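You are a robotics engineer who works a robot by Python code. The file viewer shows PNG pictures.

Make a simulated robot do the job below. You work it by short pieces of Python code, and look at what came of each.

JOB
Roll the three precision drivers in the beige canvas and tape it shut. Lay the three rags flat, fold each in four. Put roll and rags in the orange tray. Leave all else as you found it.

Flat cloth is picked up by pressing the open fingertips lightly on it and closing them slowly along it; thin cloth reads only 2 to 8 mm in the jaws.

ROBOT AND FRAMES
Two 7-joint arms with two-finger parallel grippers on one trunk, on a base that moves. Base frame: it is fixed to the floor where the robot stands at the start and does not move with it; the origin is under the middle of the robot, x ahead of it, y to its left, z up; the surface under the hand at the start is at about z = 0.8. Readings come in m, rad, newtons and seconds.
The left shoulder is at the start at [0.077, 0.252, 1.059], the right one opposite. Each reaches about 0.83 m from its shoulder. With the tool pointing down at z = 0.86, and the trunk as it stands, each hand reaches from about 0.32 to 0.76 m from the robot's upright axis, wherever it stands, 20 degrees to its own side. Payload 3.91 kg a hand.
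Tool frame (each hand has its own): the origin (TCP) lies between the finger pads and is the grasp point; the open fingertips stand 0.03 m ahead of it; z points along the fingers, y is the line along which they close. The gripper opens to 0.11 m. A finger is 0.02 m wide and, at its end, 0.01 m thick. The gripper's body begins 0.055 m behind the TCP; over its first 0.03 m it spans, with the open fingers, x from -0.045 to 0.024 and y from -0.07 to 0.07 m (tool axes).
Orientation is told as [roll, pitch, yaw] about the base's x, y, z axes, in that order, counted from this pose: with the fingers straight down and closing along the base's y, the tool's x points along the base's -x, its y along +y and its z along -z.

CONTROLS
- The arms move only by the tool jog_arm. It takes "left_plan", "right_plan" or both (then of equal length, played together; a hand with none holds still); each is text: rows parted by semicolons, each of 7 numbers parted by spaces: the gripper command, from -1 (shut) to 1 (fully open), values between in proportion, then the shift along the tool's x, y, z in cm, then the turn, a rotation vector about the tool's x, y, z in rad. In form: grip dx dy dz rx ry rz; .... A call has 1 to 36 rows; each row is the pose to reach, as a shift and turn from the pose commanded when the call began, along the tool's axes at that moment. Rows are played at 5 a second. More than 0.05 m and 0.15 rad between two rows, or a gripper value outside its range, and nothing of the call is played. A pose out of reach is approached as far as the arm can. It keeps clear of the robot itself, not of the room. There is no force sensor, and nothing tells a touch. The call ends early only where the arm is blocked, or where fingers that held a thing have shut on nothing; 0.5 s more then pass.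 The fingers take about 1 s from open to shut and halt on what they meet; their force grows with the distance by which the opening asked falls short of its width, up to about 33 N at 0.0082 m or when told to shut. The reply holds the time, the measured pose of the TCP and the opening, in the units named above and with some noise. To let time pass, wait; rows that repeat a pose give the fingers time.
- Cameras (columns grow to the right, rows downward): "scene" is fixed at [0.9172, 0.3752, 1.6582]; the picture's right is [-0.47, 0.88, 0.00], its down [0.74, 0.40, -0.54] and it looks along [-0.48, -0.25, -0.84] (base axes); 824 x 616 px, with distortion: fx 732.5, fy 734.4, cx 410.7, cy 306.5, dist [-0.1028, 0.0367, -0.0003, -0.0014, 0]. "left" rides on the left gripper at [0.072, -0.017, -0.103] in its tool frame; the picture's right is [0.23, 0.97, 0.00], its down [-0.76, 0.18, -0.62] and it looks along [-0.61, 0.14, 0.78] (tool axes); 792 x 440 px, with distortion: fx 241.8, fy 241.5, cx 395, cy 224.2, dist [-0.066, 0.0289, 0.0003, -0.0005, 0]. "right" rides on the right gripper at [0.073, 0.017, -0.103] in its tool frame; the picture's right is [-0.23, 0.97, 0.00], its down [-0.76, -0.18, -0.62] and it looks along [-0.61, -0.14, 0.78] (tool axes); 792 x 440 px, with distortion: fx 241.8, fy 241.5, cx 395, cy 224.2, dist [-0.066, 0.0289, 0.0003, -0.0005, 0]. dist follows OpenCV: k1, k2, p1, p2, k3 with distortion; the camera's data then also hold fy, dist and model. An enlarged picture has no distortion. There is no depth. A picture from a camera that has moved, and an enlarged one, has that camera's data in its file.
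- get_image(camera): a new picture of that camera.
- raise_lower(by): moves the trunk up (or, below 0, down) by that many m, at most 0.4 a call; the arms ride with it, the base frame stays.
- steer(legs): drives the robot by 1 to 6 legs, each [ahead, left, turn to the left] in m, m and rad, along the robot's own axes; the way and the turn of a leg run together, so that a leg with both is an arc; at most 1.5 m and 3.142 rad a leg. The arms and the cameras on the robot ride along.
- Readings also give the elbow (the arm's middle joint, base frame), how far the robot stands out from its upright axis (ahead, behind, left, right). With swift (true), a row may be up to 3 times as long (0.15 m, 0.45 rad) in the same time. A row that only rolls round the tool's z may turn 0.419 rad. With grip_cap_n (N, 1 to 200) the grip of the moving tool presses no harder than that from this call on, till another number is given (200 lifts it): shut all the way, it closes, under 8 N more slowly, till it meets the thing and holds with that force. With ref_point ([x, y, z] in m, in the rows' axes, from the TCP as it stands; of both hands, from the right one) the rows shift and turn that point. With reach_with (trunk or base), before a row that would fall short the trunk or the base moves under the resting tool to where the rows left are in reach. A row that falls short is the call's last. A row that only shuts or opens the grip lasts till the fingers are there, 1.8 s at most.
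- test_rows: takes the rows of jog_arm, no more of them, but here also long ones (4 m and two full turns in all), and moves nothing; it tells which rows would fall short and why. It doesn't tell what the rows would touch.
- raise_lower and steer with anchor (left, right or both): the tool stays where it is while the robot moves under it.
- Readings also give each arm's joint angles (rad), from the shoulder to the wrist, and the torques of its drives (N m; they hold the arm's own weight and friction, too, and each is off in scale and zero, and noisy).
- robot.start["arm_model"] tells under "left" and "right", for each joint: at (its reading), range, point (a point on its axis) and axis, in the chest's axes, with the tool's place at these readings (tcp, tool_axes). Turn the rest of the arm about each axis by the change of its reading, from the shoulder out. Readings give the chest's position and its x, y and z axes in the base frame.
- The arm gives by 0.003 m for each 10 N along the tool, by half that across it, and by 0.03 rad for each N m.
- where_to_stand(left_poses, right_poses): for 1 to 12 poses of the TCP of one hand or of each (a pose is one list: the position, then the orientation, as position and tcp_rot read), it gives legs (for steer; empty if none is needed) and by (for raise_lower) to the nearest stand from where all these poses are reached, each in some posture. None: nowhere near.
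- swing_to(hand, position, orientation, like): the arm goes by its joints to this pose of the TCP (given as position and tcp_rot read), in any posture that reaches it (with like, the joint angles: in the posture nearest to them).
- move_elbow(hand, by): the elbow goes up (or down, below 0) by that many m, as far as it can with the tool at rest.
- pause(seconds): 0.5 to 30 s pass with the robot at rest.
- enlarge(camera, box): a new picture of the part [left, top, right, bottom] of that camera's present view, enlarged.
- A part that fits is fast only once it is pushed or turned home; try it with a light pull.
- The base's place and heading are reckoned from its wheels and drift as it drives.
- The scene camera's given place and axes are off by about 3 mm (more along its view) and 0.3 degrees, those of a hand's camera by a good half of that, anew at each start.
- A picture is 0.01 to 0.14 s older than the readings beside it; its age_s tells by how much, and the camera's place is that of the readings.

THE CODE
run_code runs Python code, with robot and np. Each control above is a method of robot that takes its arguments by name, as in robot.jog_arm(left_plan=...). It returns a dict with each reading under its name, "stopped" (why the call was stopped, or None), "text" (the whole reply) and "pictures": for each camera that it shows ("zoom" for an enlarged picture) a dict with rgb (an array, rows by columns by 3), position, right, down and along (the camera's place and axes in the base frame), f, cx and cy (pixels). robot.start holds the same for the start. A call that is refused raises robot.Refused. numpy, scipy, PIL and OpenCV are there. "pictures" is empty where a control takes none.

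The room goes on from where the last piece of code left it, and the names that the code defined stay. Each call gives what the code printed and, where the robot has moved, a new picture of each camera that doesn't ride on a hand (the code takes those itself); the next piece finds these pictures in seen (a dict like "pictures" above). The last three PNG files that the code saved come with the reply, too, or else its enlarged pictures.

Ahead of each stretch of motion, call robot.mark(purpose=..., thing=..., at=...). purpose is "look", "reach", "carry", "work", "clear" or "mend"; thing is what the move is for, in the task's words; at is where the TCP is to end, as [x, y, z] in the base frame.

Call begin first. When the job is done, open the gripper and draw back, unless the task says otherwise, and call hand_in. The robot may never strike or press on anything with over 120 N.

Request:
begin()

```text
The code runs in /workdir/runs/start0.
t: 0.0
left_position: [0.3946, 0.1789, 1.0457]
left_tcp_rot: [0.0, 0.005, 0.0]
left_finger_gap: 0.1099
left_joint angles: [2.621, 0.792, -1.545, 2.1, 2.061, -1.714, 1.347]
left_joint torques: [9.08, -2.61, 8.22, -2.77, 0.07, 0.04, 0.05]
left_elbow: [0.3029, 0.4679, 1.1792]
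right_position: [0.4177, -0.1107, 1.0806]
right_tcp_rot: [-0.007, 0.002, -0.005]
right_finger_gap: 0.1099
right_joint angles: [2.66, 0.55, -1.529, 1.883, -1.045, 1.73, -1.754]
right_joint torques: [14.39, -0.62, 7.12, -3.88, 0.14, 0.05, -0.1]
right_elbow: [0.3358, -0.4009, 1.2092]
trunk travel left (down, up): [-0.322, 0.193]
robot x, y, heading: [0.0014, 0.0036, 0.001]
stands out: [0.46, 0.31, 0.53, 0.46]
chest position: [0.0605, 0.0002, 1.0697]
chest axes: [[0.8439, 0.0, -0.5365], [0.0, 1.0, 0.0], [0.5365, 0.0, 0.8439]]
at 0 s; pictures: scene
```

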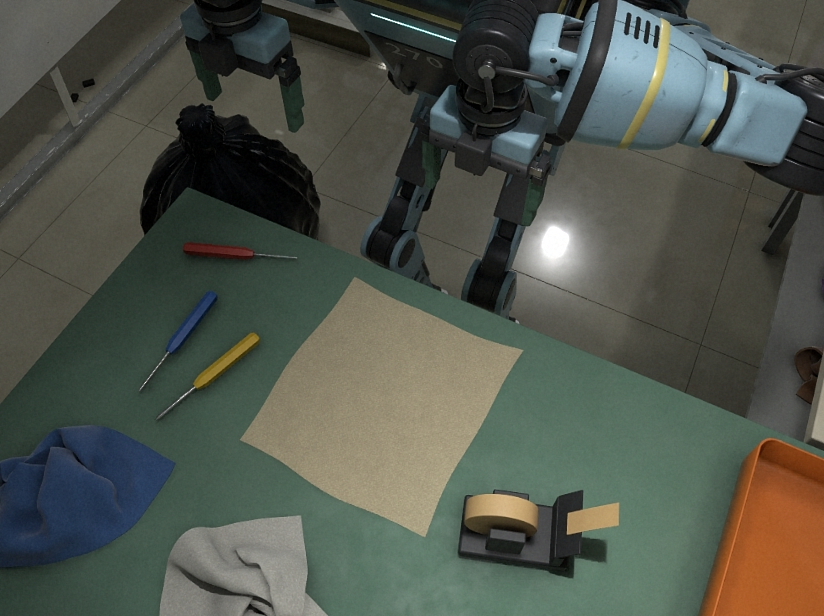

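```python
import cv2, json
from PIL import Image
print({k:(v if k not in('pictures','text') else None) for k,v in robot.start.items()})
s=robot.start['pictures']['scene']
print({k:v for k,v in s.items() if k!='rgb'})
L=robot.get_image(camera='left'); R=robot.get_image(camera='right')
for n,r in (('left',L),('right',R)):
    p=r['pictures'][n]; print({k:v for k,v in p.items() if k!='rgb'})
    Image.fromarray(p['rgb']).resize((1584,880),Image.LANCZOS).save(n+'.png')
```

```text
{'stopped': None, 'text': None, 't': 0.0, 'left_position': [0.3946, 0.1789, 1.0457], 'left_tcp_rot': [0.0, 0.005, 0.0], 'left_finger_gap': 0.1099, 'left_joint angles': [2.621, 0.792, -1.545, 2.1, 2.061, -1.714, 1.347], 'left_joint torques': [9.08, -2.61, 8.22, -2.77, 0.07, 0.04, 0.05], 'left_elbow': [0.3029, 0.4679, 1.1792], 'right_position': [0.4177, -0.1107, 1.0806], 'right_tcp_rot': [-0.007, 0.002, -0.005], 'right_finger_gap': 0.1099, 'right_joint angles': [2.66, 0.55, -1.529, 1.883, -1.045, 1.73, -1.754], 'right_joint torques': [14.39, -0.62, 7.12, -3.88, 0.14, 0.05, -0.1], 'right_elbow': [0.3358, -0.4009, 1.2092], 'trunk travel left (down, up)': [-0.322, 0.193], 'robot x, y, heading': [0.0014, 0.0036, 0.001], 'stands out': [0.46, 0.31, 0.53, 0.46], 'chest position': [0.0605, 0.0002, 1.0697], 'chest axes': [[0.8439, 0.0, -0.5365], [0.0, 1.0, 0.0], [0.5365, 0.0, 0.8439]], 'pictures': None, 'arm_model': {'left': {'at': [2.62166, 0.79186, -1.54514, 2.09928, 2.06141, -1.71356, 1.34827], 'range': [[-1.15192, 2.96706], [-0.40143, 2.56563], [-2.56563, 2.56563], [0.03491, 2.51327], [-2.86234, 2.86234], [-2.00713, 2.00713], [-3.00197, 3.00197]], 'point': [[0.02, 0.182, 0.0], [0.02, 0.252, 0.0], [0.0548, 0.323, 0.0609], [0.1461, 0.4678, 0.2218], [0.1709, 0.3807, 0.2704], [0.1939, 0.179, 0.3199], [0.2231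, 0.179, 0.2733]], 'axis': [[0.0, -1.0, 0.0], [-0.8679, 0.0, 0.4968], [-0.349, -0.7116, -0.6097], [0.8767, -0.0181, -0.4807], [-0.1099, 0.9653, -0.2367], [-0.8262, -0.2211, -0.5182], [-0.5313, -0.0002, 0.8472]], 'slides': [False, False, False, False, False, False, False], 'tcp': [0.2949, 0.179, 0.1589], 'tool_axes': [[-0.8472, -0.0004, -0.5313], [-0.0004, 1.0, -0.0001], [0.5313, 0.0002, -0.8472]]}, 'right': {'at': [2.65901, 0.55065, -1.52943, 1.88338, -1.0451, 1.72962, -1.75336], 'range': [[-1.15192, 2.96706], [-0.40143, 2.56563], [-2.56563, 2.56563], [0.03491, 2.51327], [-2.86234, 2.86234], [-2.00713, 2.00713], [-3.00197, 3.00197]], 'point': [[0.02, -0.182, 0.0], [0.02, -0.252, 0.0], [0.0595, -0.3042, 0.0754], [0.1578, -0.4006, 0.2657], [0.1783, -0.3122, 0.314], [0.1938, -0.1093, 0.3613], [0.2232, -0.1097, 0.3149]], 'axis': [[0.0, -1.0, 0.0], [0.8858, 0.0, -0.4641], [0.3955, -0.5232, 0.7549], [-0.8951, -0.0352, 0.4445], [0.0744, 0.9711, 0.2267], [-0.8294, 0.1864, -0.5266], [0.5349, -0.0067, -0.8449]], 'slides': [False, False, False, False, False, False, False], 'tcp': [0.2955, -0.1106, 0.2008], 'tool_axes': [[-0.8449, 0.005, -0.5349], [0.0078, 1.0, -0.003], [0.5349, -0.0067, -0.8449]]}}}
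{'position': array([0.9172, 0.3752, 1.6582]), 'right': array([-0.4713,  0.882 ,  0.    ]), 'down': array([ 0.742 ,  0.3965, -0.5405]), 'along': array([-0.4767, -0.2548, -0.8413]), 'f': 732.5, 'cx': 410.7, 'cy': 306.5, 'fy': 734.4, 'dist': array([-0.1028,  0.0367, -0.0003, -0.0014,  0.    ]), 'model': 'radial', 'age_s': 0.048}
{'position': array([0.3236, 0.1623, 1.1498]), 'right': array([-0.2285,  0.9736,  0.0022]), 'down': array([0.7652, 0.1781, 0.6187]), 'along': array([ 0.6019,  0.1431, -0.7856]), 'f': 241.8, 'cx': 395.0, 'cy': 224.2, 'fy': 241.5, 'dist': array([-0.066 ,  0.0289,  0.0003, -0.0005,  0.    ]), 'model': 'radial', 'age_s': 0.031}
{'position': array([ 0.3451, -0.093 ,  1.184 ]), 'right': array([ 0.2315,  0.9729, -0.0063]), 'down': array([ 0.7619, -0.1772,  0.623 ]), 'along': array([ 0.6049, -0.1489, -0.7822]), 'f': 241.8, 'cx': 395.0, 'cy': 224.2, 'fy': 241.5, 'dist': array([-0.066 ,  0.0289,  0.0003, -0.0005,  0.    ]), 'model': 'radial', 'age_s': 0.038}
at 0 s; pictures: left.png, right.png
```

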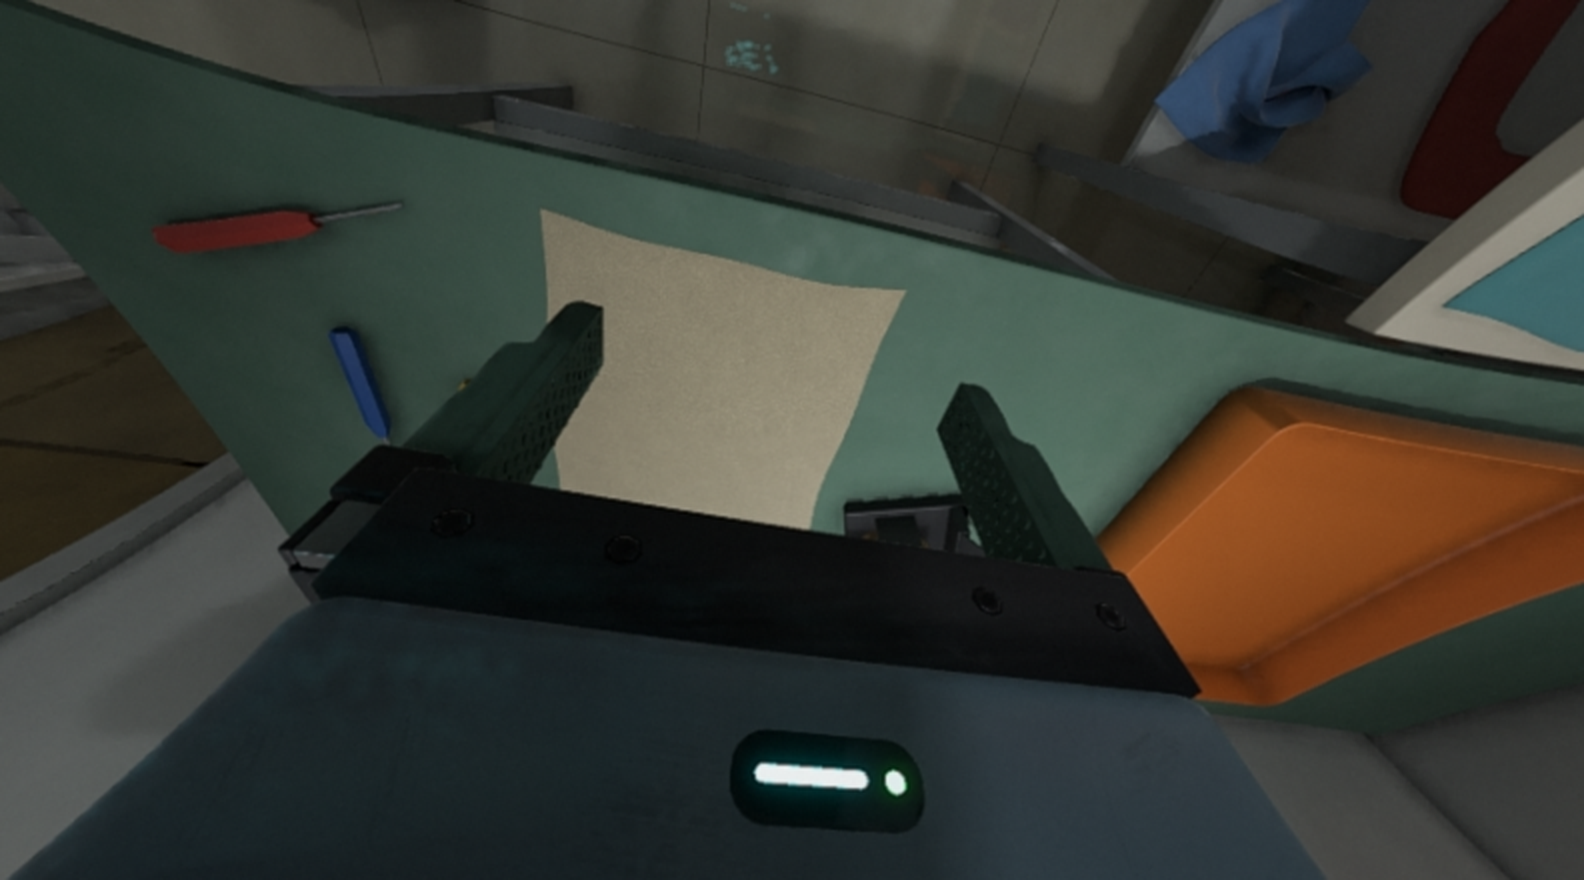

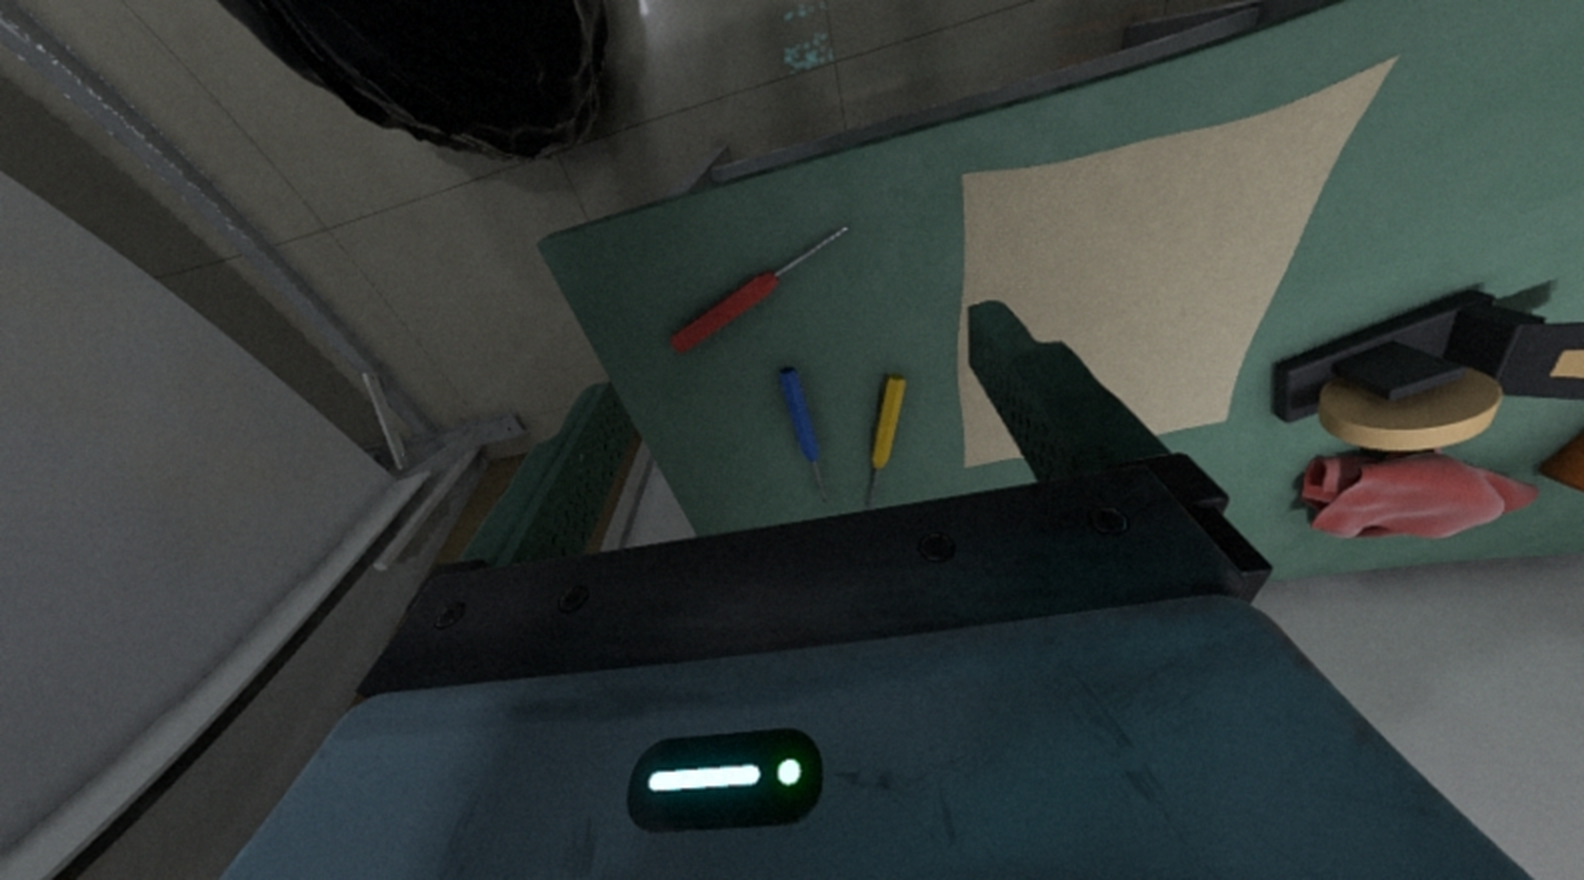

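```python
from scipy.spatial.transform import Rotation as Rot, Slerp
from PIL import ImageDraw
np.set_printoptions(precision=4,suppress=True,linewidth=150)
def KD(p):
    K=np.array([[p['f'],0,p['cx']],[0,p.get('fy',p['f']),p['cy']],[0,0,1.]])
    D=np.array(p.get('dist',np.zeros(5)),float) if p.get('dist') is not None else np.zeros(5)
    return K,D
def CR(p): return np.array([p['right'],p['down'],p['along']],float)
def ray(p,uv):
    K,D=KD(p)
    n=cv2.undistortPointsIter(np.array(uv,float).reshape(-1,1,2),K,D,None,None,(3,100,1e-9)).reshape(-1,2)
    d=np.c_[n,np.ones(len(n))]@CR(p)
    return d/np.linalg.norm(d,axis=1)[:,None]
def bp(p,uv,z=0.8):
    d=ray(p,uv); o=np.array(p['position'])
    r=o+d*((z-o[2])/d[:,2])[:,None]
    return r[0] if np.ndim(uv)==1 else r
def proj(p,X):
    X1=np.array(X,float).reshape(-1,3)
    c=(X1-np.array(p['position']))@CR(p).T
    K,D=KD(p)
    x=c[:,0]/c[:,2];y=c[:,1]/c[:,2];r2=x*x+y*y
    k=1+D[0]*r2+D[1]*r2*r2+D[4]*r2**3
    xd=x*k+2*D[2]*x*y+D[3]*(r2+2*x*x); yd=y*k+D[2]*(r2+2*y*y)+2*D[3]*x*y
    uv=np.c_[K[0,0]*xd+K[0,2],K[1,1]*yd+K[1,2]]
    uv[c[:,2]<=0.001]=-1e4
    return uv[0] if np.ndim(X)==1 else uv
def tri(obs):
    A=np.zeros((3,3));b=np.zeros(3);Ls=[]
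    for p,uv in obs:
        d=ray(p,uv)[0];o=np.array(p['position']);M=np.eye(3)-np.outer(d,d);A+=M;b+=M@o;Ls.append((M,o))
    X=np.linalg.solve(A,b)
    return X,[round(float(np.linalg.norm(M@(X-o))),4) for M,o in Ls]
def ortho(p,x0=0.25,x1=1.05,y0=-0.5,y1=0.9,z=0.8,res=0.001,name=None,grid=0.05,gain=1.3):
    # picture up = +x, picture right = -y
    xs=np.arange(x1,x0,-res);ys=np.arange(y1,y0,-res)
    Y,X=np.meshgrid(ys,xs)
    uv=proj(p,np.c_[X.ravel(),Y.ravel(),np.full(X.size,z)]).astype(np.float32)
    im=cv2.remap(p['rgb'],uv[:,0].reshape(X.shape),uv[:,1].reshape(X.shape),cv2.INTER_CUBIC)
    im=np.clip(im.astype(float)*gain,0,255).astype(np.uint8)
    if name:
        I=Image.fromarray(im);d=ImageDraw.Draw(I,'RGBA')
        if grid:
            for gx in np.arange(np.ceil(x0/grid-1e-6)*grid,x1,grid):
                v=(x1-gx)/res;d.line([(0,v),(I.width,v)],fill=(255,255,255,50));d.text((2,v-11),'%.2f'%gx,fill=(255,255,0,255))
            for gy in np.arange(np.ceil(y0/grid-1e-6)*grid,y1,grid):
                u=(y1-gy)/res;d.line([(u,0),(u,I.height)],fill=(255,255,255,50));d.text((u+2,2),'%.2f'%gy,fill=(255,255,0,255))
        I.save(name)
    return im
S0=s;L0=L['pictures']['left'];R0=R['pictures']['right']
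print(tri([(S0,(356,278)),(L0,(541/2,209/2)),(R0,(963/2,174/2))]))
print(tri([(S0,(522,350)),(L0,(906/2,291/2)),(R0,(1399/2,57/2))]))
print(tri([(S0,(241,440)),(R0,(965/2,466/2))]))
print(tri([(S0,(425,535)),(R0,(1228/2,419/2))]))
print(tri([(S0,(188,187)),(R0,(539/2,243/2))]))
ortho(S0,name='o1.png');ortho(R0,name='o2.png');ortho(L0,name='o3.png')
```

```text
(array([0.427 , 0.0166, 0.7976]), [0.0068, 0.0032, 0.0046])
(array([0.426 , 0.2766, 0.7985]), [0.0059, 0.0021, 0.0045])
(array([0.7078, 0.0136, 0.7947]), [0.0057, 0.0057])
(array([0.7051, 0.2755, 0.7961]), [0.005, 0.005])
(array([ 0.3986, -0.3045,  0.799 ]), [0.0039, 0.0039])
at 0 s; pictures: o1.png, o2.png, o3.png
```

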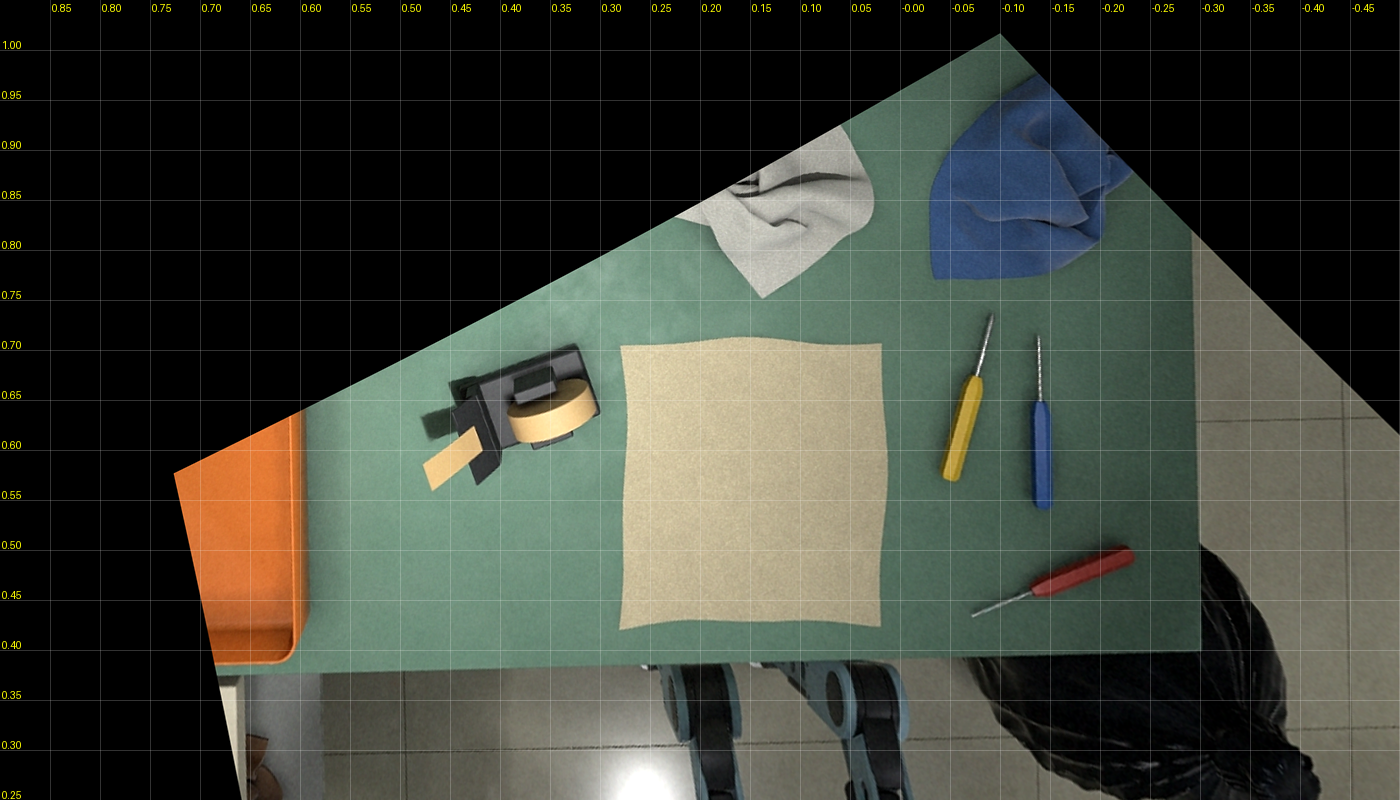

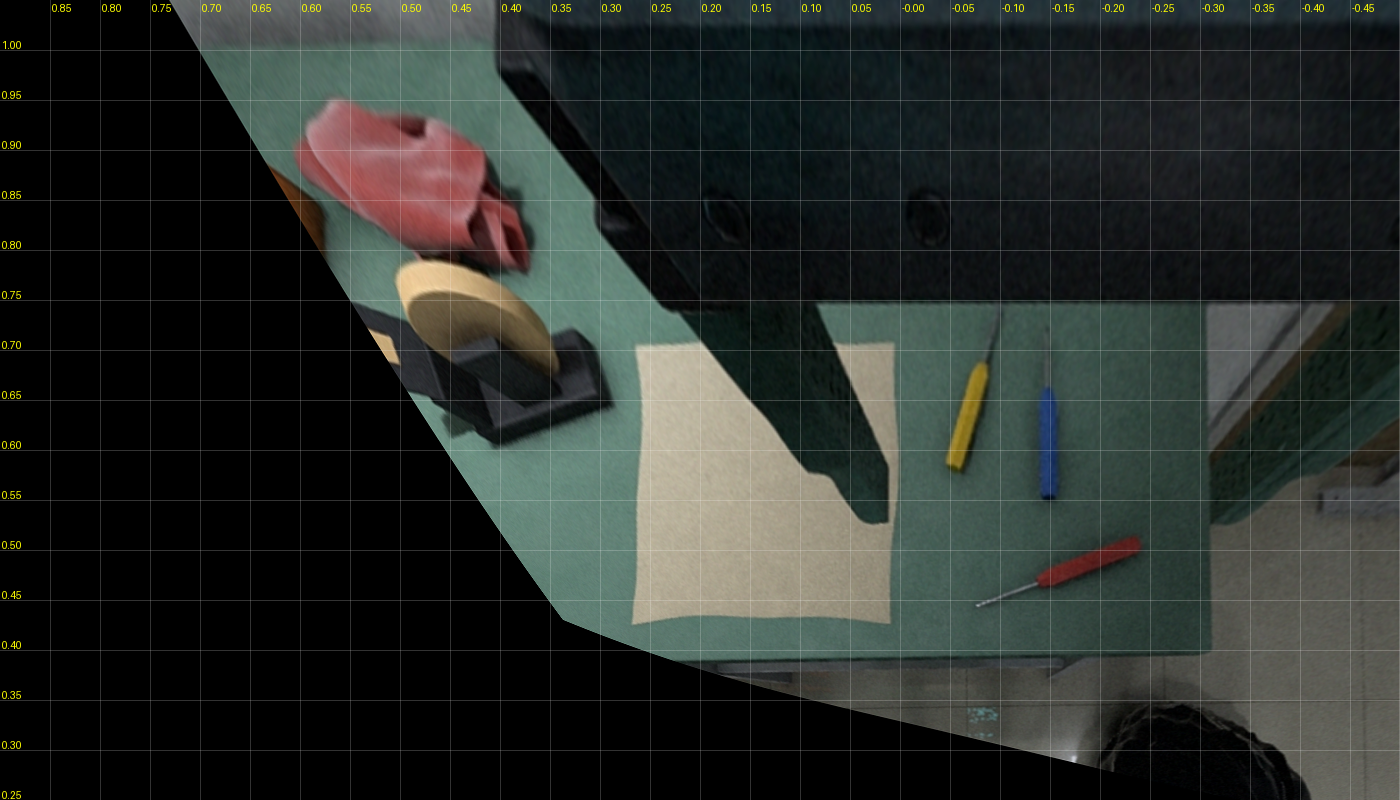

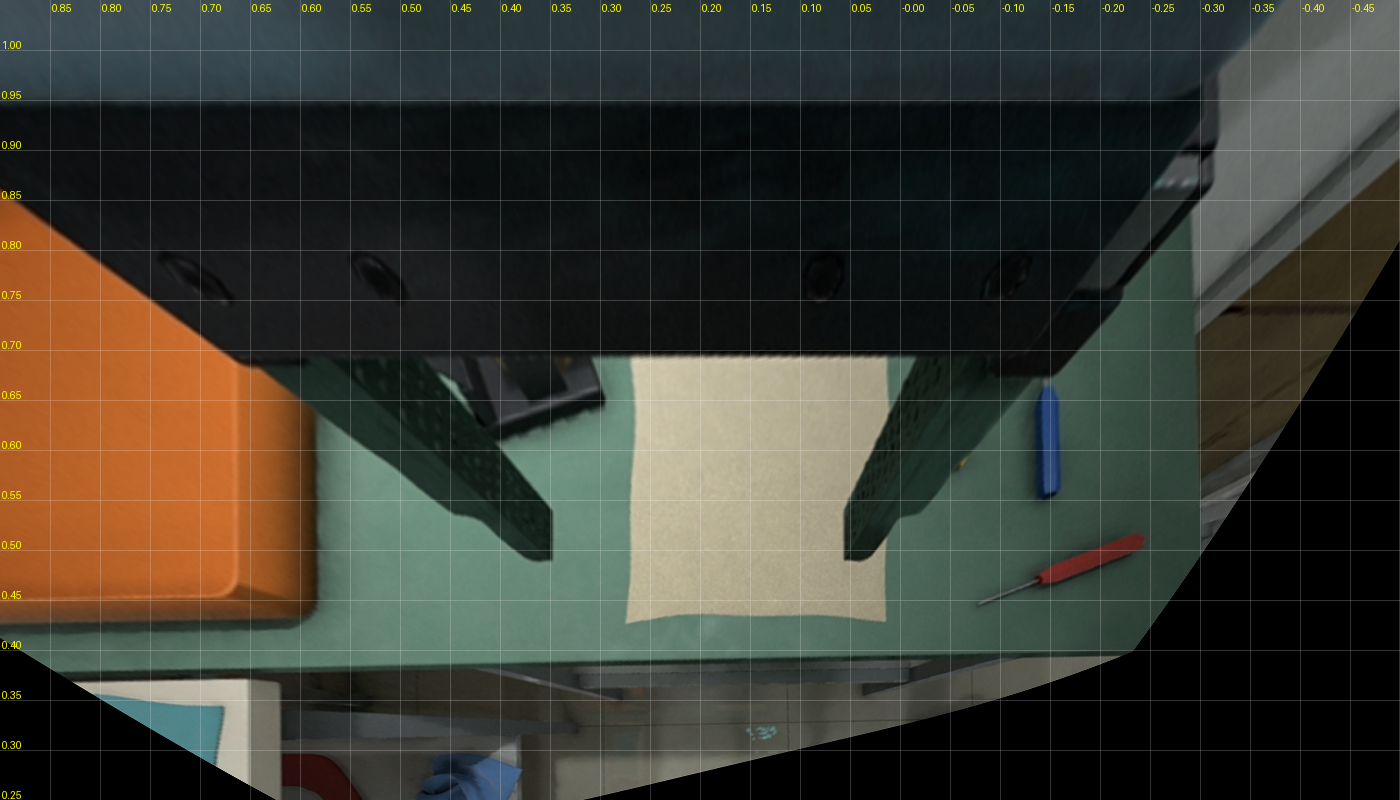

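```python
def zoom(cam,box,name=None,gain=1.0):
    r=robot.enlarge(camera=cam,box=list(box)); p=r['pictures']['zoom']
    if name: Image.fromarray(np.clip(p['rgb']*float(gain),0,255).astype(np.uint8)).save(name)
    return p
Zd=zoom('scene',(440,460,640,610),'z1.png',1.4)
Zr=zoom('right',(612,120,792,290),'z2.png',1.8)
Zb=zoom('scene',(0,380,340,616),'z3.png',1.4)
print({k:v for k,v in Zd.items() if k!='rgb'},Zd['rgb'].shape)
```

```text
{'position': array([0.9172, 0.3752, 1.6582]), 'right': array([-0.4713,  0.882 ,  0.    ]), 'down': array([ 0.742 ,  0.3965, -0.5405]), 'along': array([-0.4767, -0.2548, -0.8413]), 'f': 2854.2, 'cx': -105.4, 'cy': -599.7, 'age_s': 0.048} (613, 824, 3)
at 0 s; pictures: z1.png, z2.png, z3.png
```

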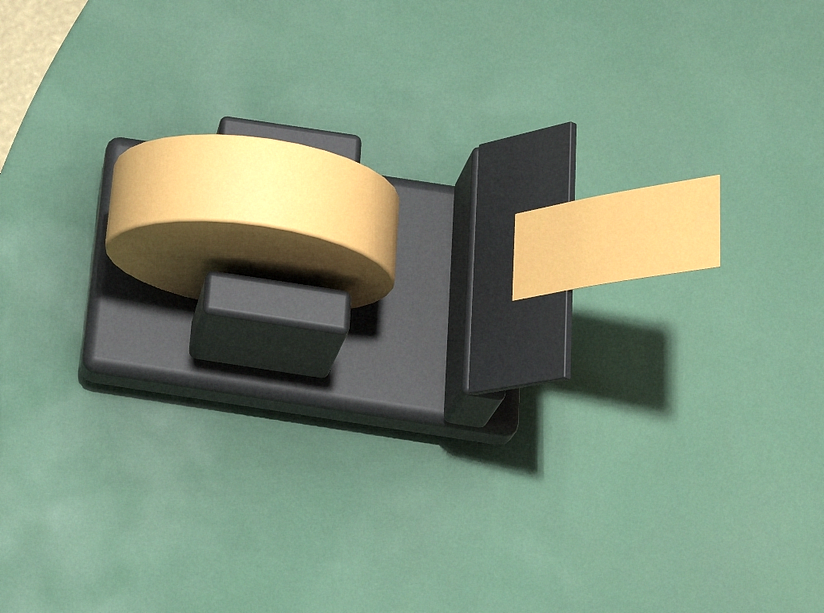

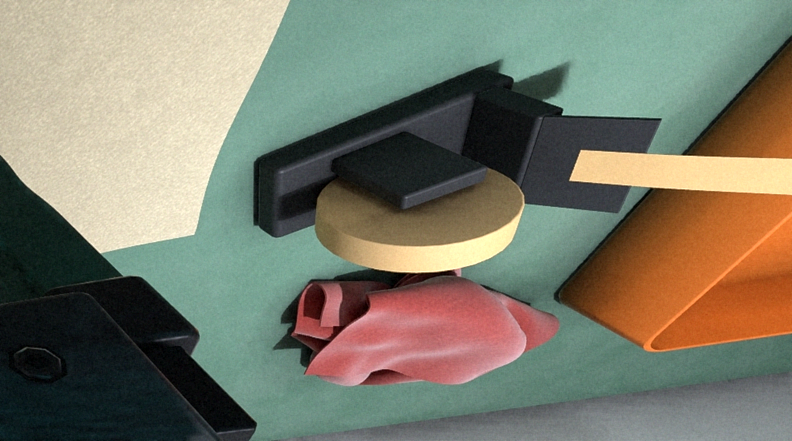

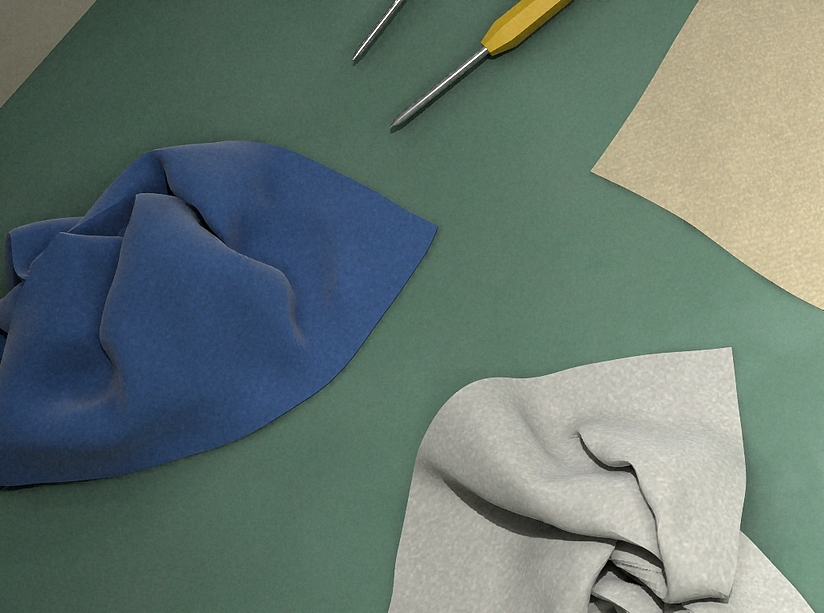

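```python
for n,a,b in [('t_in_near',(515,213),(581,150)),('t_in_far',(513,300),(569,181)),('pl_top_near',(576,122),(662,119)),('pl_top_far',(569,378),(618,212)),('pl_bot_near',(479,147),(545,116)),('pl_bot_far',(467,392),(521,203))]:
    print(n,tri([(Zd,a),(Zr,b)]))
Z1=zoom('scene',(120,220,330,430),'z1.png',1.5)
Z2=zoom('right',(320,95,480,265),'z2.png',1.8)
Z3=zoom('right',(692,130,792,230),'z3.png',1.8)
```

```text
t_in_near (array([0.6285, 0.4111, 0.8632]), [0.0062, 0.0062])
t_in_far (array([0.6515, 0.4192, 0.8632]), [0.0065, 0.0065])
pl_top_near (array([0.6026, 0.4161, 0.8788]), [0.0063, 0.0063])
pl_top_far (array([0.6689, 0.4389, 0.8782]), [0.0066, 0.0066])
pl_bot_near (array([0.61  , 0.396 , 0.8494]), [0.0057, 0.0057])
pl_bot_far (array([0.6758, 0.4186, 0.8511]), [0.0054, 0.0054])
at 0 s; pictures: z1.png, z2.png, z3.png
```

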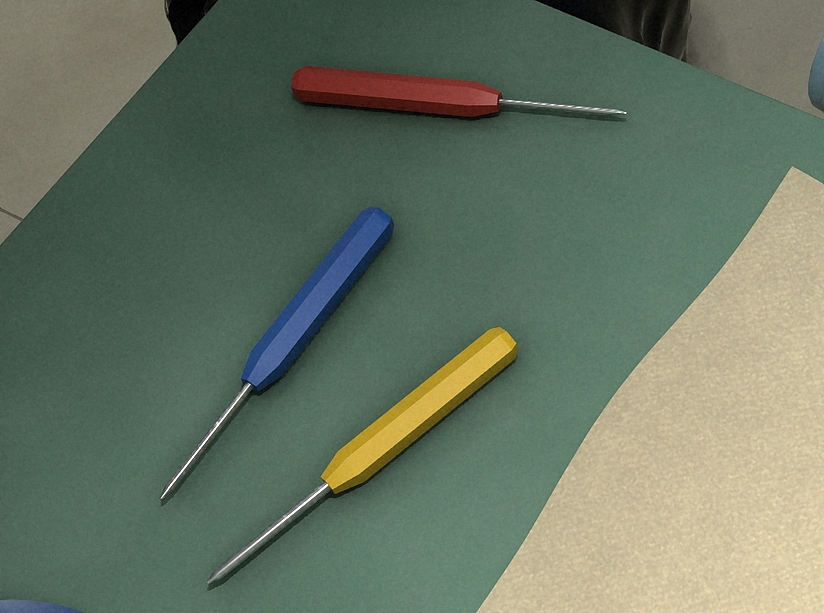

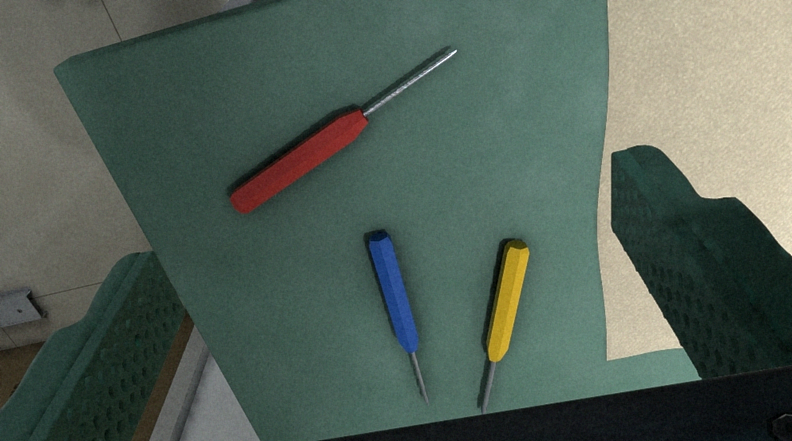

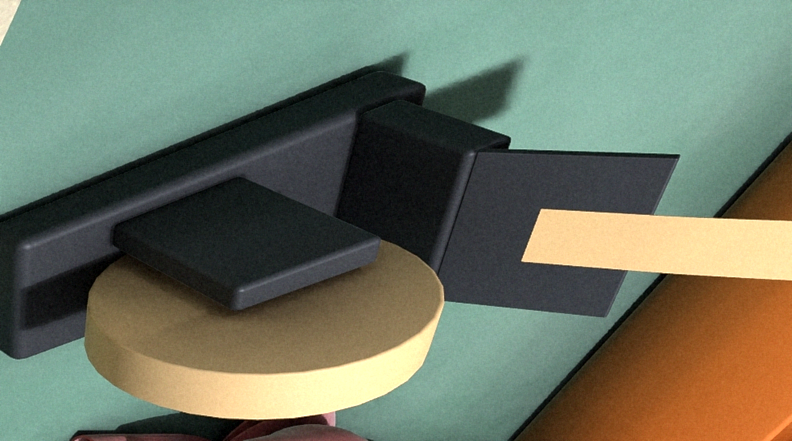

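```python
from scipy.optimize import least_squares
R00=np.diag([-1.,1,-1])
def RR(r=0,p=0,y=0): return Rot.from_euler('xyz',[r,p,y],degrees=True).as_matrix()@R00
def Rx(a): return Rot.from_euler('x',a,degrees=True).as_matrix()
def Ry(a): return Rot.from_euler('y',a,degrees=True).as_matrix()
def Rz(a): return Rot.from_euler('z',a,degrees=True).as_matrix()
def Rof(rpy): return Rot.from_euler('xyz',rpy).as_matrix()@R00
def rpy(R): return Rot.from_matrix(R@R00).as_euler('xyz')
AM=robot.start['arm_model']
ST=dict(robot.start)
def chest(st=None):
    st=st or ST
    return np.array(st['chest position']),np.array(st['chest axes']).T
def fk(h,q,ch=None,full=False):
    m=AM[h];Rm=np.eye(3);t=np.zeros(3);pts=[]
    for i in range(7):
        a=np.array(m['axis'][i]);a=a/np.linalg.norm(a);p=np.array(m['point'][i])
        pts.append(Rm@p+t)
        Ri=Rot.from_rotvec(a*(q[i]-m['at'][i])).as_matrix()
        t=Rm@(p-Ri@p)+t;Rm=Rm@Ri
    c,C=ch or chest()
    P=C@(Rm@np.array(m['tcp'])+t)+c;Rt=C@Rm@np.array(m['tool_axes']).T
    if full: return P,Rt,np.array(pts)@C.T+c
    return P,Rt
def ik(h,P,R,q0,ch=None,w=0.02):
    rg=np.array(AM[h]['range']);q0=np.clip(q0,rg[:,0]+1e-3,rg[:,1]-1e-3)
    def f(q):
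        p,r=fk(h,q,ch)
        return np.r_[(p-P)*10,Rot.from_matrix(r@R.T).as_rotvec()*2,w*(q-q0)]
    s=least_squares(f,q0,bounds=(rg[:,0],rg[:,1]),max_nfev=60)
    e=f(s.x);return s.x,round(np.linalg.norm(e[:3])/10,4),round(np.linalg.norm(e[3:6])/2,3)
for h in('left','right'):
    P,Rt,pts=fk(h,ST[h+'_joint angles'],full=True);print(h,P,rpy(Rt));print(pts)
c,C=chest();ch2=(c+np.array([0.05,0.13,0]),C)
for h,y,yaw in(('left',0.2,-90),('right',0.09,-90),('right',0.09,90)):
  for flip in (0,1):
    q=np.array(ST[h+'_joint angles'])
    if flip:
        q[4]-=np.sign(q[4])*np.pi;q[5]*=-1;q[6]-=np.sign(q[6])*np.pi
    print(h,yaw,'flip',flip)
    for a in np.linspace(0,1,5): q,e1,e2=ik(h,np.array([0.54,y,0.84]),RR(0,0,yaw*a),q,ch2)
    qc=q.copy()
    for t in(-45,0,45):
        R=Ry(t)@RR(0,0,yaw);q,e1,e2=ik(h,np.array([0.54,y,0.84]),R,qc,ch2);print('  ',t,q.round(2),e1,e2,fk(h,q,ch2,True)[2][3])
```

```text
left [0.3945 0.1793 1.0453] [ 0.0009  0.0064 -0.0014]
[[0.0774 0.1822 1.059 ]
 [0.0774 0.2522 1.059 ]
 [0.1394 0.3232 1.0916]
 [0.3028 0.468  1.1783]
 [0.3498 0.3809 1.206 ]
 [0.3957 0.1792 1.2354]
 [0.3953 0.1792 1.1804]]
right [ 0.4175 -0.1102  1.0811] [-0.0069  0.0008 -0.0039]
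[[ 0.0774 -0.1818  1.059 ]
 [ 0.0774 -0.2518  1.059 ]
 [ 0.1512 -0.3039  1.1015]
 [ 0.3361 -0.4002  1.2096]
 [ 0.3793 -0.3118  1.2394]
 [ 0.4176 -0.1089  1.2711]
 [ 0.4176 -0.1093  1.2162]]
left -90 flip 0
   -45 [ 2.15  0.43 -1.88  2.2   0.64 -1.55  0.33] 0.0 0.0 [0.4416 0.496  1.0548]
   0 [ 2.22  0.41 -1.76  1.77  1.62 -1.4  -0.22] 0.0 0.0 [0.4433 0.4889 1.0801]
   45 [ 2.01  0.19 -1.62  1.06  2.12 -1.94 -0.61] 0.0 0.0 [0.4569 0.4155 1.0143]
left -90 flip 1
   -45 [ 2.43  0.31 -2.15  2.2  -2.4   1.35 -2.57] 0.0 0.0 [0.4428 0.4591 1.1382]
   0 [ 2.48  0.33 -2.07  1.94 -1.57  1.11 -3.  ] 0.0208 0.218 [0.4366 0.4662 1.1536]
   45 [ 1.71  0.29 -1.1   1.48 -1.29  2.01 -3.  ] 0.0573 0.402 [0.4298 0.453  0.9357]
right -90 flip 0
   -45 [ 2.25  0.3  -1.96  2.14 -2.43  1.5   0.43] 0.0 0.0 [ 0.4525 -0.1949  1.0835]
   0 [ 2.3   0.31 -1.86  1.71 -1.45  1.32 -0.2 ] 0.0 0.0 [ 0.4502 -0.1961  1.1031]
   45 [ 2.04  0.1  -1.69  0.98 -0.96  1.91 -0.62] 0.0 0.0 [ 0.4596 -0.1263  1.0231]
right -90 flip 1
   -45 [ 1.6   0.35 -1.34  2.14  0.33 -1.84  3.  ] 0.0 0.0 [ 0.4075 -0.2094  0.8992]
   0 [ 2.3   0.31 -1.86  1.71  1.69 -1.32  2.94] 0.0 0.0 [ 0.4502 -0.1961  1.1031]
   45 [ 2.04  0.1  -1.69  0.98  2.18 -1.91  2.52] 0.0 0.0 [ 0.4596 -0.1264  1.0232]
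right 90 flip 0
   -45 [ 2.39  0.24 -2.09  2.14 -2.37  1.39 -2.58] 0.0 0.0 [ 0.4502 -0.1743  1.1276]
   0 [ 2.41  0.28 -1.98  1.88 -1.57  1.19 -3.  ] 0.0197 0.205 [ 0.446  -0.1887  1.1344]
   45 [ 1.71  0.22 -1.09  1.43 -1.32  2.01 -3.  ] 0.0557 0.388 [ 0.4336 -0.1689  0.9337]
right 90 flip 1
   -45 [ 2.19  0.33 -1.9   2.14  0.68 -1.54  0.38] 0.0 0.0 [ 0.4518 -0.2016  1.0649]
   0 [ 2.23  0.33 -1.77  1.71  1.63 -1.39 -0.2 ] 0.0 0.0 [ 0.4511 -0.2009  1.0831]
   45 [ 2.    0.11 -1.61  0.98  2.12 -1.94 -0.6 ] 0.0 0.0 [ 0.4583 -0.1273  1.013 ]
at 0 s; pictures: none, as the robot has not moved
```

```python
from scipy.interpolate import PchipInterpolator, CubicHermiteSpline
def Rs(s): return Ry(s[4])@Rx(s[3])@Rz(s[5])@R00     # state: x y z roll pitch yaw(deg) gap
def upd(r):
    for k,v in r.items():
        if k not in('pictures',): ST[k]=v
    return r
def st_from(P,R,gap,yaw_ref):
    yaw,roll,pitch=Rot.from_matrix(R@R00).as_euler('zxy',degrees=True)
    yaw+=360*round((yaw_ref-yaw)/360)
    return np.array([*P,roll,pitch,yaw,gap])
CMD={h:st_from(ST[h+'_position'],Rof(ST[h+'_tcp_rot']),0.11,0) for h in('left','right')}
def meas(h): return st_from(ST[h+'_position'],Rof(ST[h+'_tcp_rot']),ST[h+'_finger_gap'],CMD[h][5])
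def sync(h):
    g=CMD[h][6];CMD[h]=meas(h);CMD[h][6]=g
IDX=dict(x=0,y=1,z=2,roll=3,pitch=4,yaw=5,g=6)
def keys(h,kfs):
    S=[CMD[h].copy()]
    for k in kfs:
        s=S[-1].copy()
        for n,v in k.items():
            if n=='p': s[:3]=v
            elif n=='tip': pass
            elif n in IDX: s[IDX[n]]=v
            elif n[0]=='d' and n[1:] in IDX: s[IDX[n[1:]]]+=v
        if 'tip' in k: s[:3]=np.array(k['tip'])-0.03*Rs(s)[:,2]
        S.append(s)
    return np.array(S)
def ang(a,b): return Rot.from_matrix(Rs(a).T@Rs(b)).magnitude()
def plan(left=None,right=None,v=0.17,w=0.6,lim=(0.048,0.146)):
    K={h:keys(h,k) for h,k in(('left',left),('right',right)) if k}
    kf={'left':left,'right':right}
    n=len(next(iter(K.values())))-1
    T=np.zeros(n)
    for h,S in K.items():
        assert len(S)==n+1
        for i in range(n):
            k=kf[h][i]
            t=k.get('t') or max(np.linalg.norm(S[i+1,:3]-S[i,:3])/k.get('v',v),np.radians(np.linalg.norm(S[i+1,3:6]-S[i,3:6]))/w,abs(S[i+1,6]-S[i,6])/0.1,0.2)
            T[i]=max(T[i],t)
    for it in range(60):
        N=np.maximum(1,np.ceil(T/0.2-1e-6)).astype(int);tk=np.r_[0,np.cumsum(N)].astype(float);ts=np.arange(0,tk[-1]+1);out={};bad=np.zeros(n,bool)
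        for h,S in K.items():
            d=PchipInterpolator(tk,S,axis=0).derivative()(tk);d[0]*=0.5;d[-1]*=0.2
            X=CubicHermiteSpline(tk,S,d,axis=0)(ts);out[h]=X
            for j in range(len(X)-1):
                if np.linalg.norm(X[j+1,:3]-X[j,:3])>lim[0] or ang(X[j],X[j+1])>lim[1]: bad[np.searchsorted(tk,j,side='right')-1]=True
        if not bad.any(): break
        T[bad]=(N[bad]+1)*0.2
    return out
def rows(s0,X):
    R0_=Rs(s0);o=[]
    for s in X:
        d=R0_.T@(s[:3]-s0[:3])*100;r=Rot.from_matrix(R0_.T@Rs(s)).as_rotvec()
        o.append('%.4f %.3f %.3f %.3f %.4f %.4f %.4f'%(np.clip(s[6]/0.055-1,-1,1),*d,*r))
    return '; '.join(o)
def show(hs=('left','right')):
    for h in hs: print(h,'meas',meas(h),'\n   err mm',((meas(h)-CMD[h])[:3]*1000).round(1),'deg',(meas(h)-CMD[h])[3:6].round(1),'q',ST[h+'_joint angles'],'tau',ST[h+'_joint torques'])
def play(P,quiet=False,**kw):
    n=len(next(iter(P.values())))-1;i=0;nc=int(np.ceil(n/36));step=int(np.ceil(n/nc))
    while i<n:
        j=min(n,i+step)
        r=upd(robot.jog_arm(**{h+'_plan':rows(X[i],X[i+1:j+1]) for h,X in P.items()},**kw))
        for h,X in P.items(): CMD[h]=X[j].copy()
        if r['stopped']:
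            print('STOPPED:',r['stopped']);print(r['text'][:600])
            show(P.keys());raise RuntimeError('stopped')
        i=j
    if not quiet: print('rows',n,'t',r['t']);show(P.keys())
    return r
def move(left=None,right=None,v=0.17,w=0.6,quiet=False,**kw): return play(plan(left,right,v,w),quiet,**kw)
def test(left=None,right=None,**k):
    P=plan(left,right,**k);n=len(next(iter(P.values())))-1
    idx=np.unique(np.linspace(1,n,min(n,36)).round().astype(int))
    r=robot.test_rows(**{h+'_plan':rows(X[0],X[idx]) for h,X in P.items()});print(n,'rows:',r['text'])
def cam(c,name=None,gain=1.4,sc=2):
    r=upd(robot.get_image(camera=c));p=r['pictures'][c]
    if name:
        I=Image.fromarray(np.clip(p['rgb']*float(gain),0,255).astype(np.uint8))
        (I.resize((int(I.width*sc),int(I.height*sc)),Image.LANCZOS) if sc!=1 else I).save(name)
    return p
for n,a,b in [('red butt',(292,84),(236,205)),('red tip',(626,114),(456,51)),('blue butt',(381,214),(378,235)),('blue tip',(162,502),(428,404)),('yel butt',(510,335),(518,243)),('yel tip',(208,586),(483,413))]:
    print(n,bp(Z1,a,0.807),bp(Z2,b,0.807),tri([(Z1,a),(Z2,b)]))
test(right=[dict(p=[0.42,-0.30,0.92],yaw=-70,g=0.05)])
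```

```text
red butt [ 0.5035 -0.2253  0.807 ] [ 0.5047 -0.2348  0.807 ] (array([ 0.5032, -0.2311,  0.8057]), [0.0042, 0.0042])
red tip [ 0.4397 -0.0661  0.807 ] [ 0.443  -0.0755  0.807 ] (array([ 0.4408, -0.0715,  0.8046]), [0.0048, 0.0048])
blue butt [ 0.5465 -0.1381  0.807 ] [ 0.5486 -0.1471  0.807 ] (array([ 0.5469, -0.1435,  0.8055]), [0.0043, 0.0043])
blue tip [ 0.718  -0.1315  0.807 ] [ 0.7184 -0.144   0.807 ] (array([ 0.7183, -0.1397,  0.8031]), [0.0054, 0.0054])
yel butt [ 0.5734 -0.044   0.807 ] [ 0.5771 -0.0532  0.807 ] (array([ 0.5749, -0.0491,  0.8058]), [0.0048, 0.0048])
yel tip [ 0.7403 -0.0875  0.807 ] [ 0.74   -0.0993  0.807 ] (array([ 0.7408, -0.0952,  0.8026]), [0.005, 0.005])
12 rows: every row is in reach
at 0 s; pictures: scene
```

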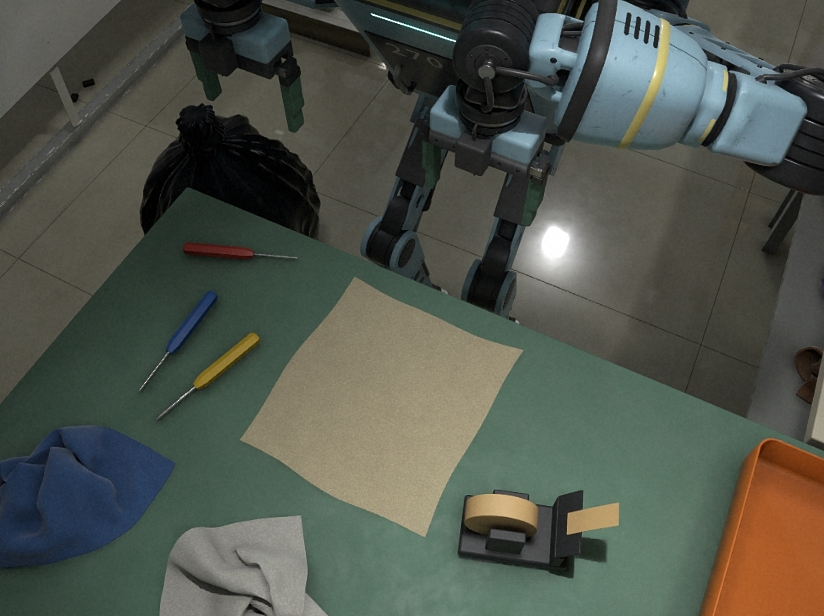

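```python
robot.mark(purpose='reach',thing='red precision driver',at=[0.481,-0.176,0.83])
r=upd(robot.steer(legs=[[0.06,0.13,0]]));print(r['text'])
L1=cam('left','left.png');R1=cam('right','right.png')
for h in CMD: sync(h)
move(right=[dict(p=[0.481,-0.176,0.90],roll=0,pitch=0,yaw=-111.5+0*0,g=0.045)]) if False else None
d=np.array([0.443-0.5047,-0.0755+0.2348]);print('red heading',np.degrees(np.arctan2(d[1],d[0])))
move(right=[dict(p=[0.481,-0.176,0.90],roll=0,pitch=0,yaw=-68.7,g=0.045)])
R2=cam('right','right2.png')
```

```text
t: 2.0
left_position: [0.4531, 0.3113, 1.0457]
left_tcp_rot: [0.0, 0.005, 0.002]
left_finger_gap: 0.1099
left_joint angles: [2.621, 0.792, -1.545, 2.1, 2.061, -1.714, 1.347]
left_joint torques: [9.24, -3.01, 7.99, -2.79, 0.02, 0.01, 0.1]
left_elbow: [0.3609, 0.6, 1.1794]
right_position: [0.4766, 0.0215, 1.0809]
right_tcp_rot: [-0.007, 0.002, -0.003]
right_finger_gap: 0.1099
right_joint angles: [2.66, 0.55, -1.529, 1.883, -1.045, 1.73, -1.754]
right_joint torques: [14.21, -0.42, 7.12, -3.78, 0.13, -0.01, -0.08]
right_elbow: [0.396, -0.268, 1.209]
trunk travel left (down, up): [-0.322, 0.193]
robot x, y, heading: [0.057, 0.1291, 0.0]
stands out: [0.46, 0.31, 0.53, 0.46]
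chest position: [0.1196, 0.1317, 1.0697]
chest axes: [[0.8441, 0.0015, -0.5361], [-0.0015, 1.0, 0.0005], [0.5361, 0.0004, 0.8441]]
red heading 111.17235837048953
rows 11 t 4.7
right meas [  0.4818  -0.1753   0.9002  -0.0416   0.1068 -68.6977   0.0439] 
   err mm [0.8 0.7 0.2] deg [-0.   0.1  0. ] q [2.475, 1.171, -1.859, 2.178, -1.45, 1.518, -0.956] tau [11.72, -3.93, 7.72, -2.04, 0.22, 0.03, -0.15]
at 5 s; pictures: scene, left.png, right.png, right2.png
```

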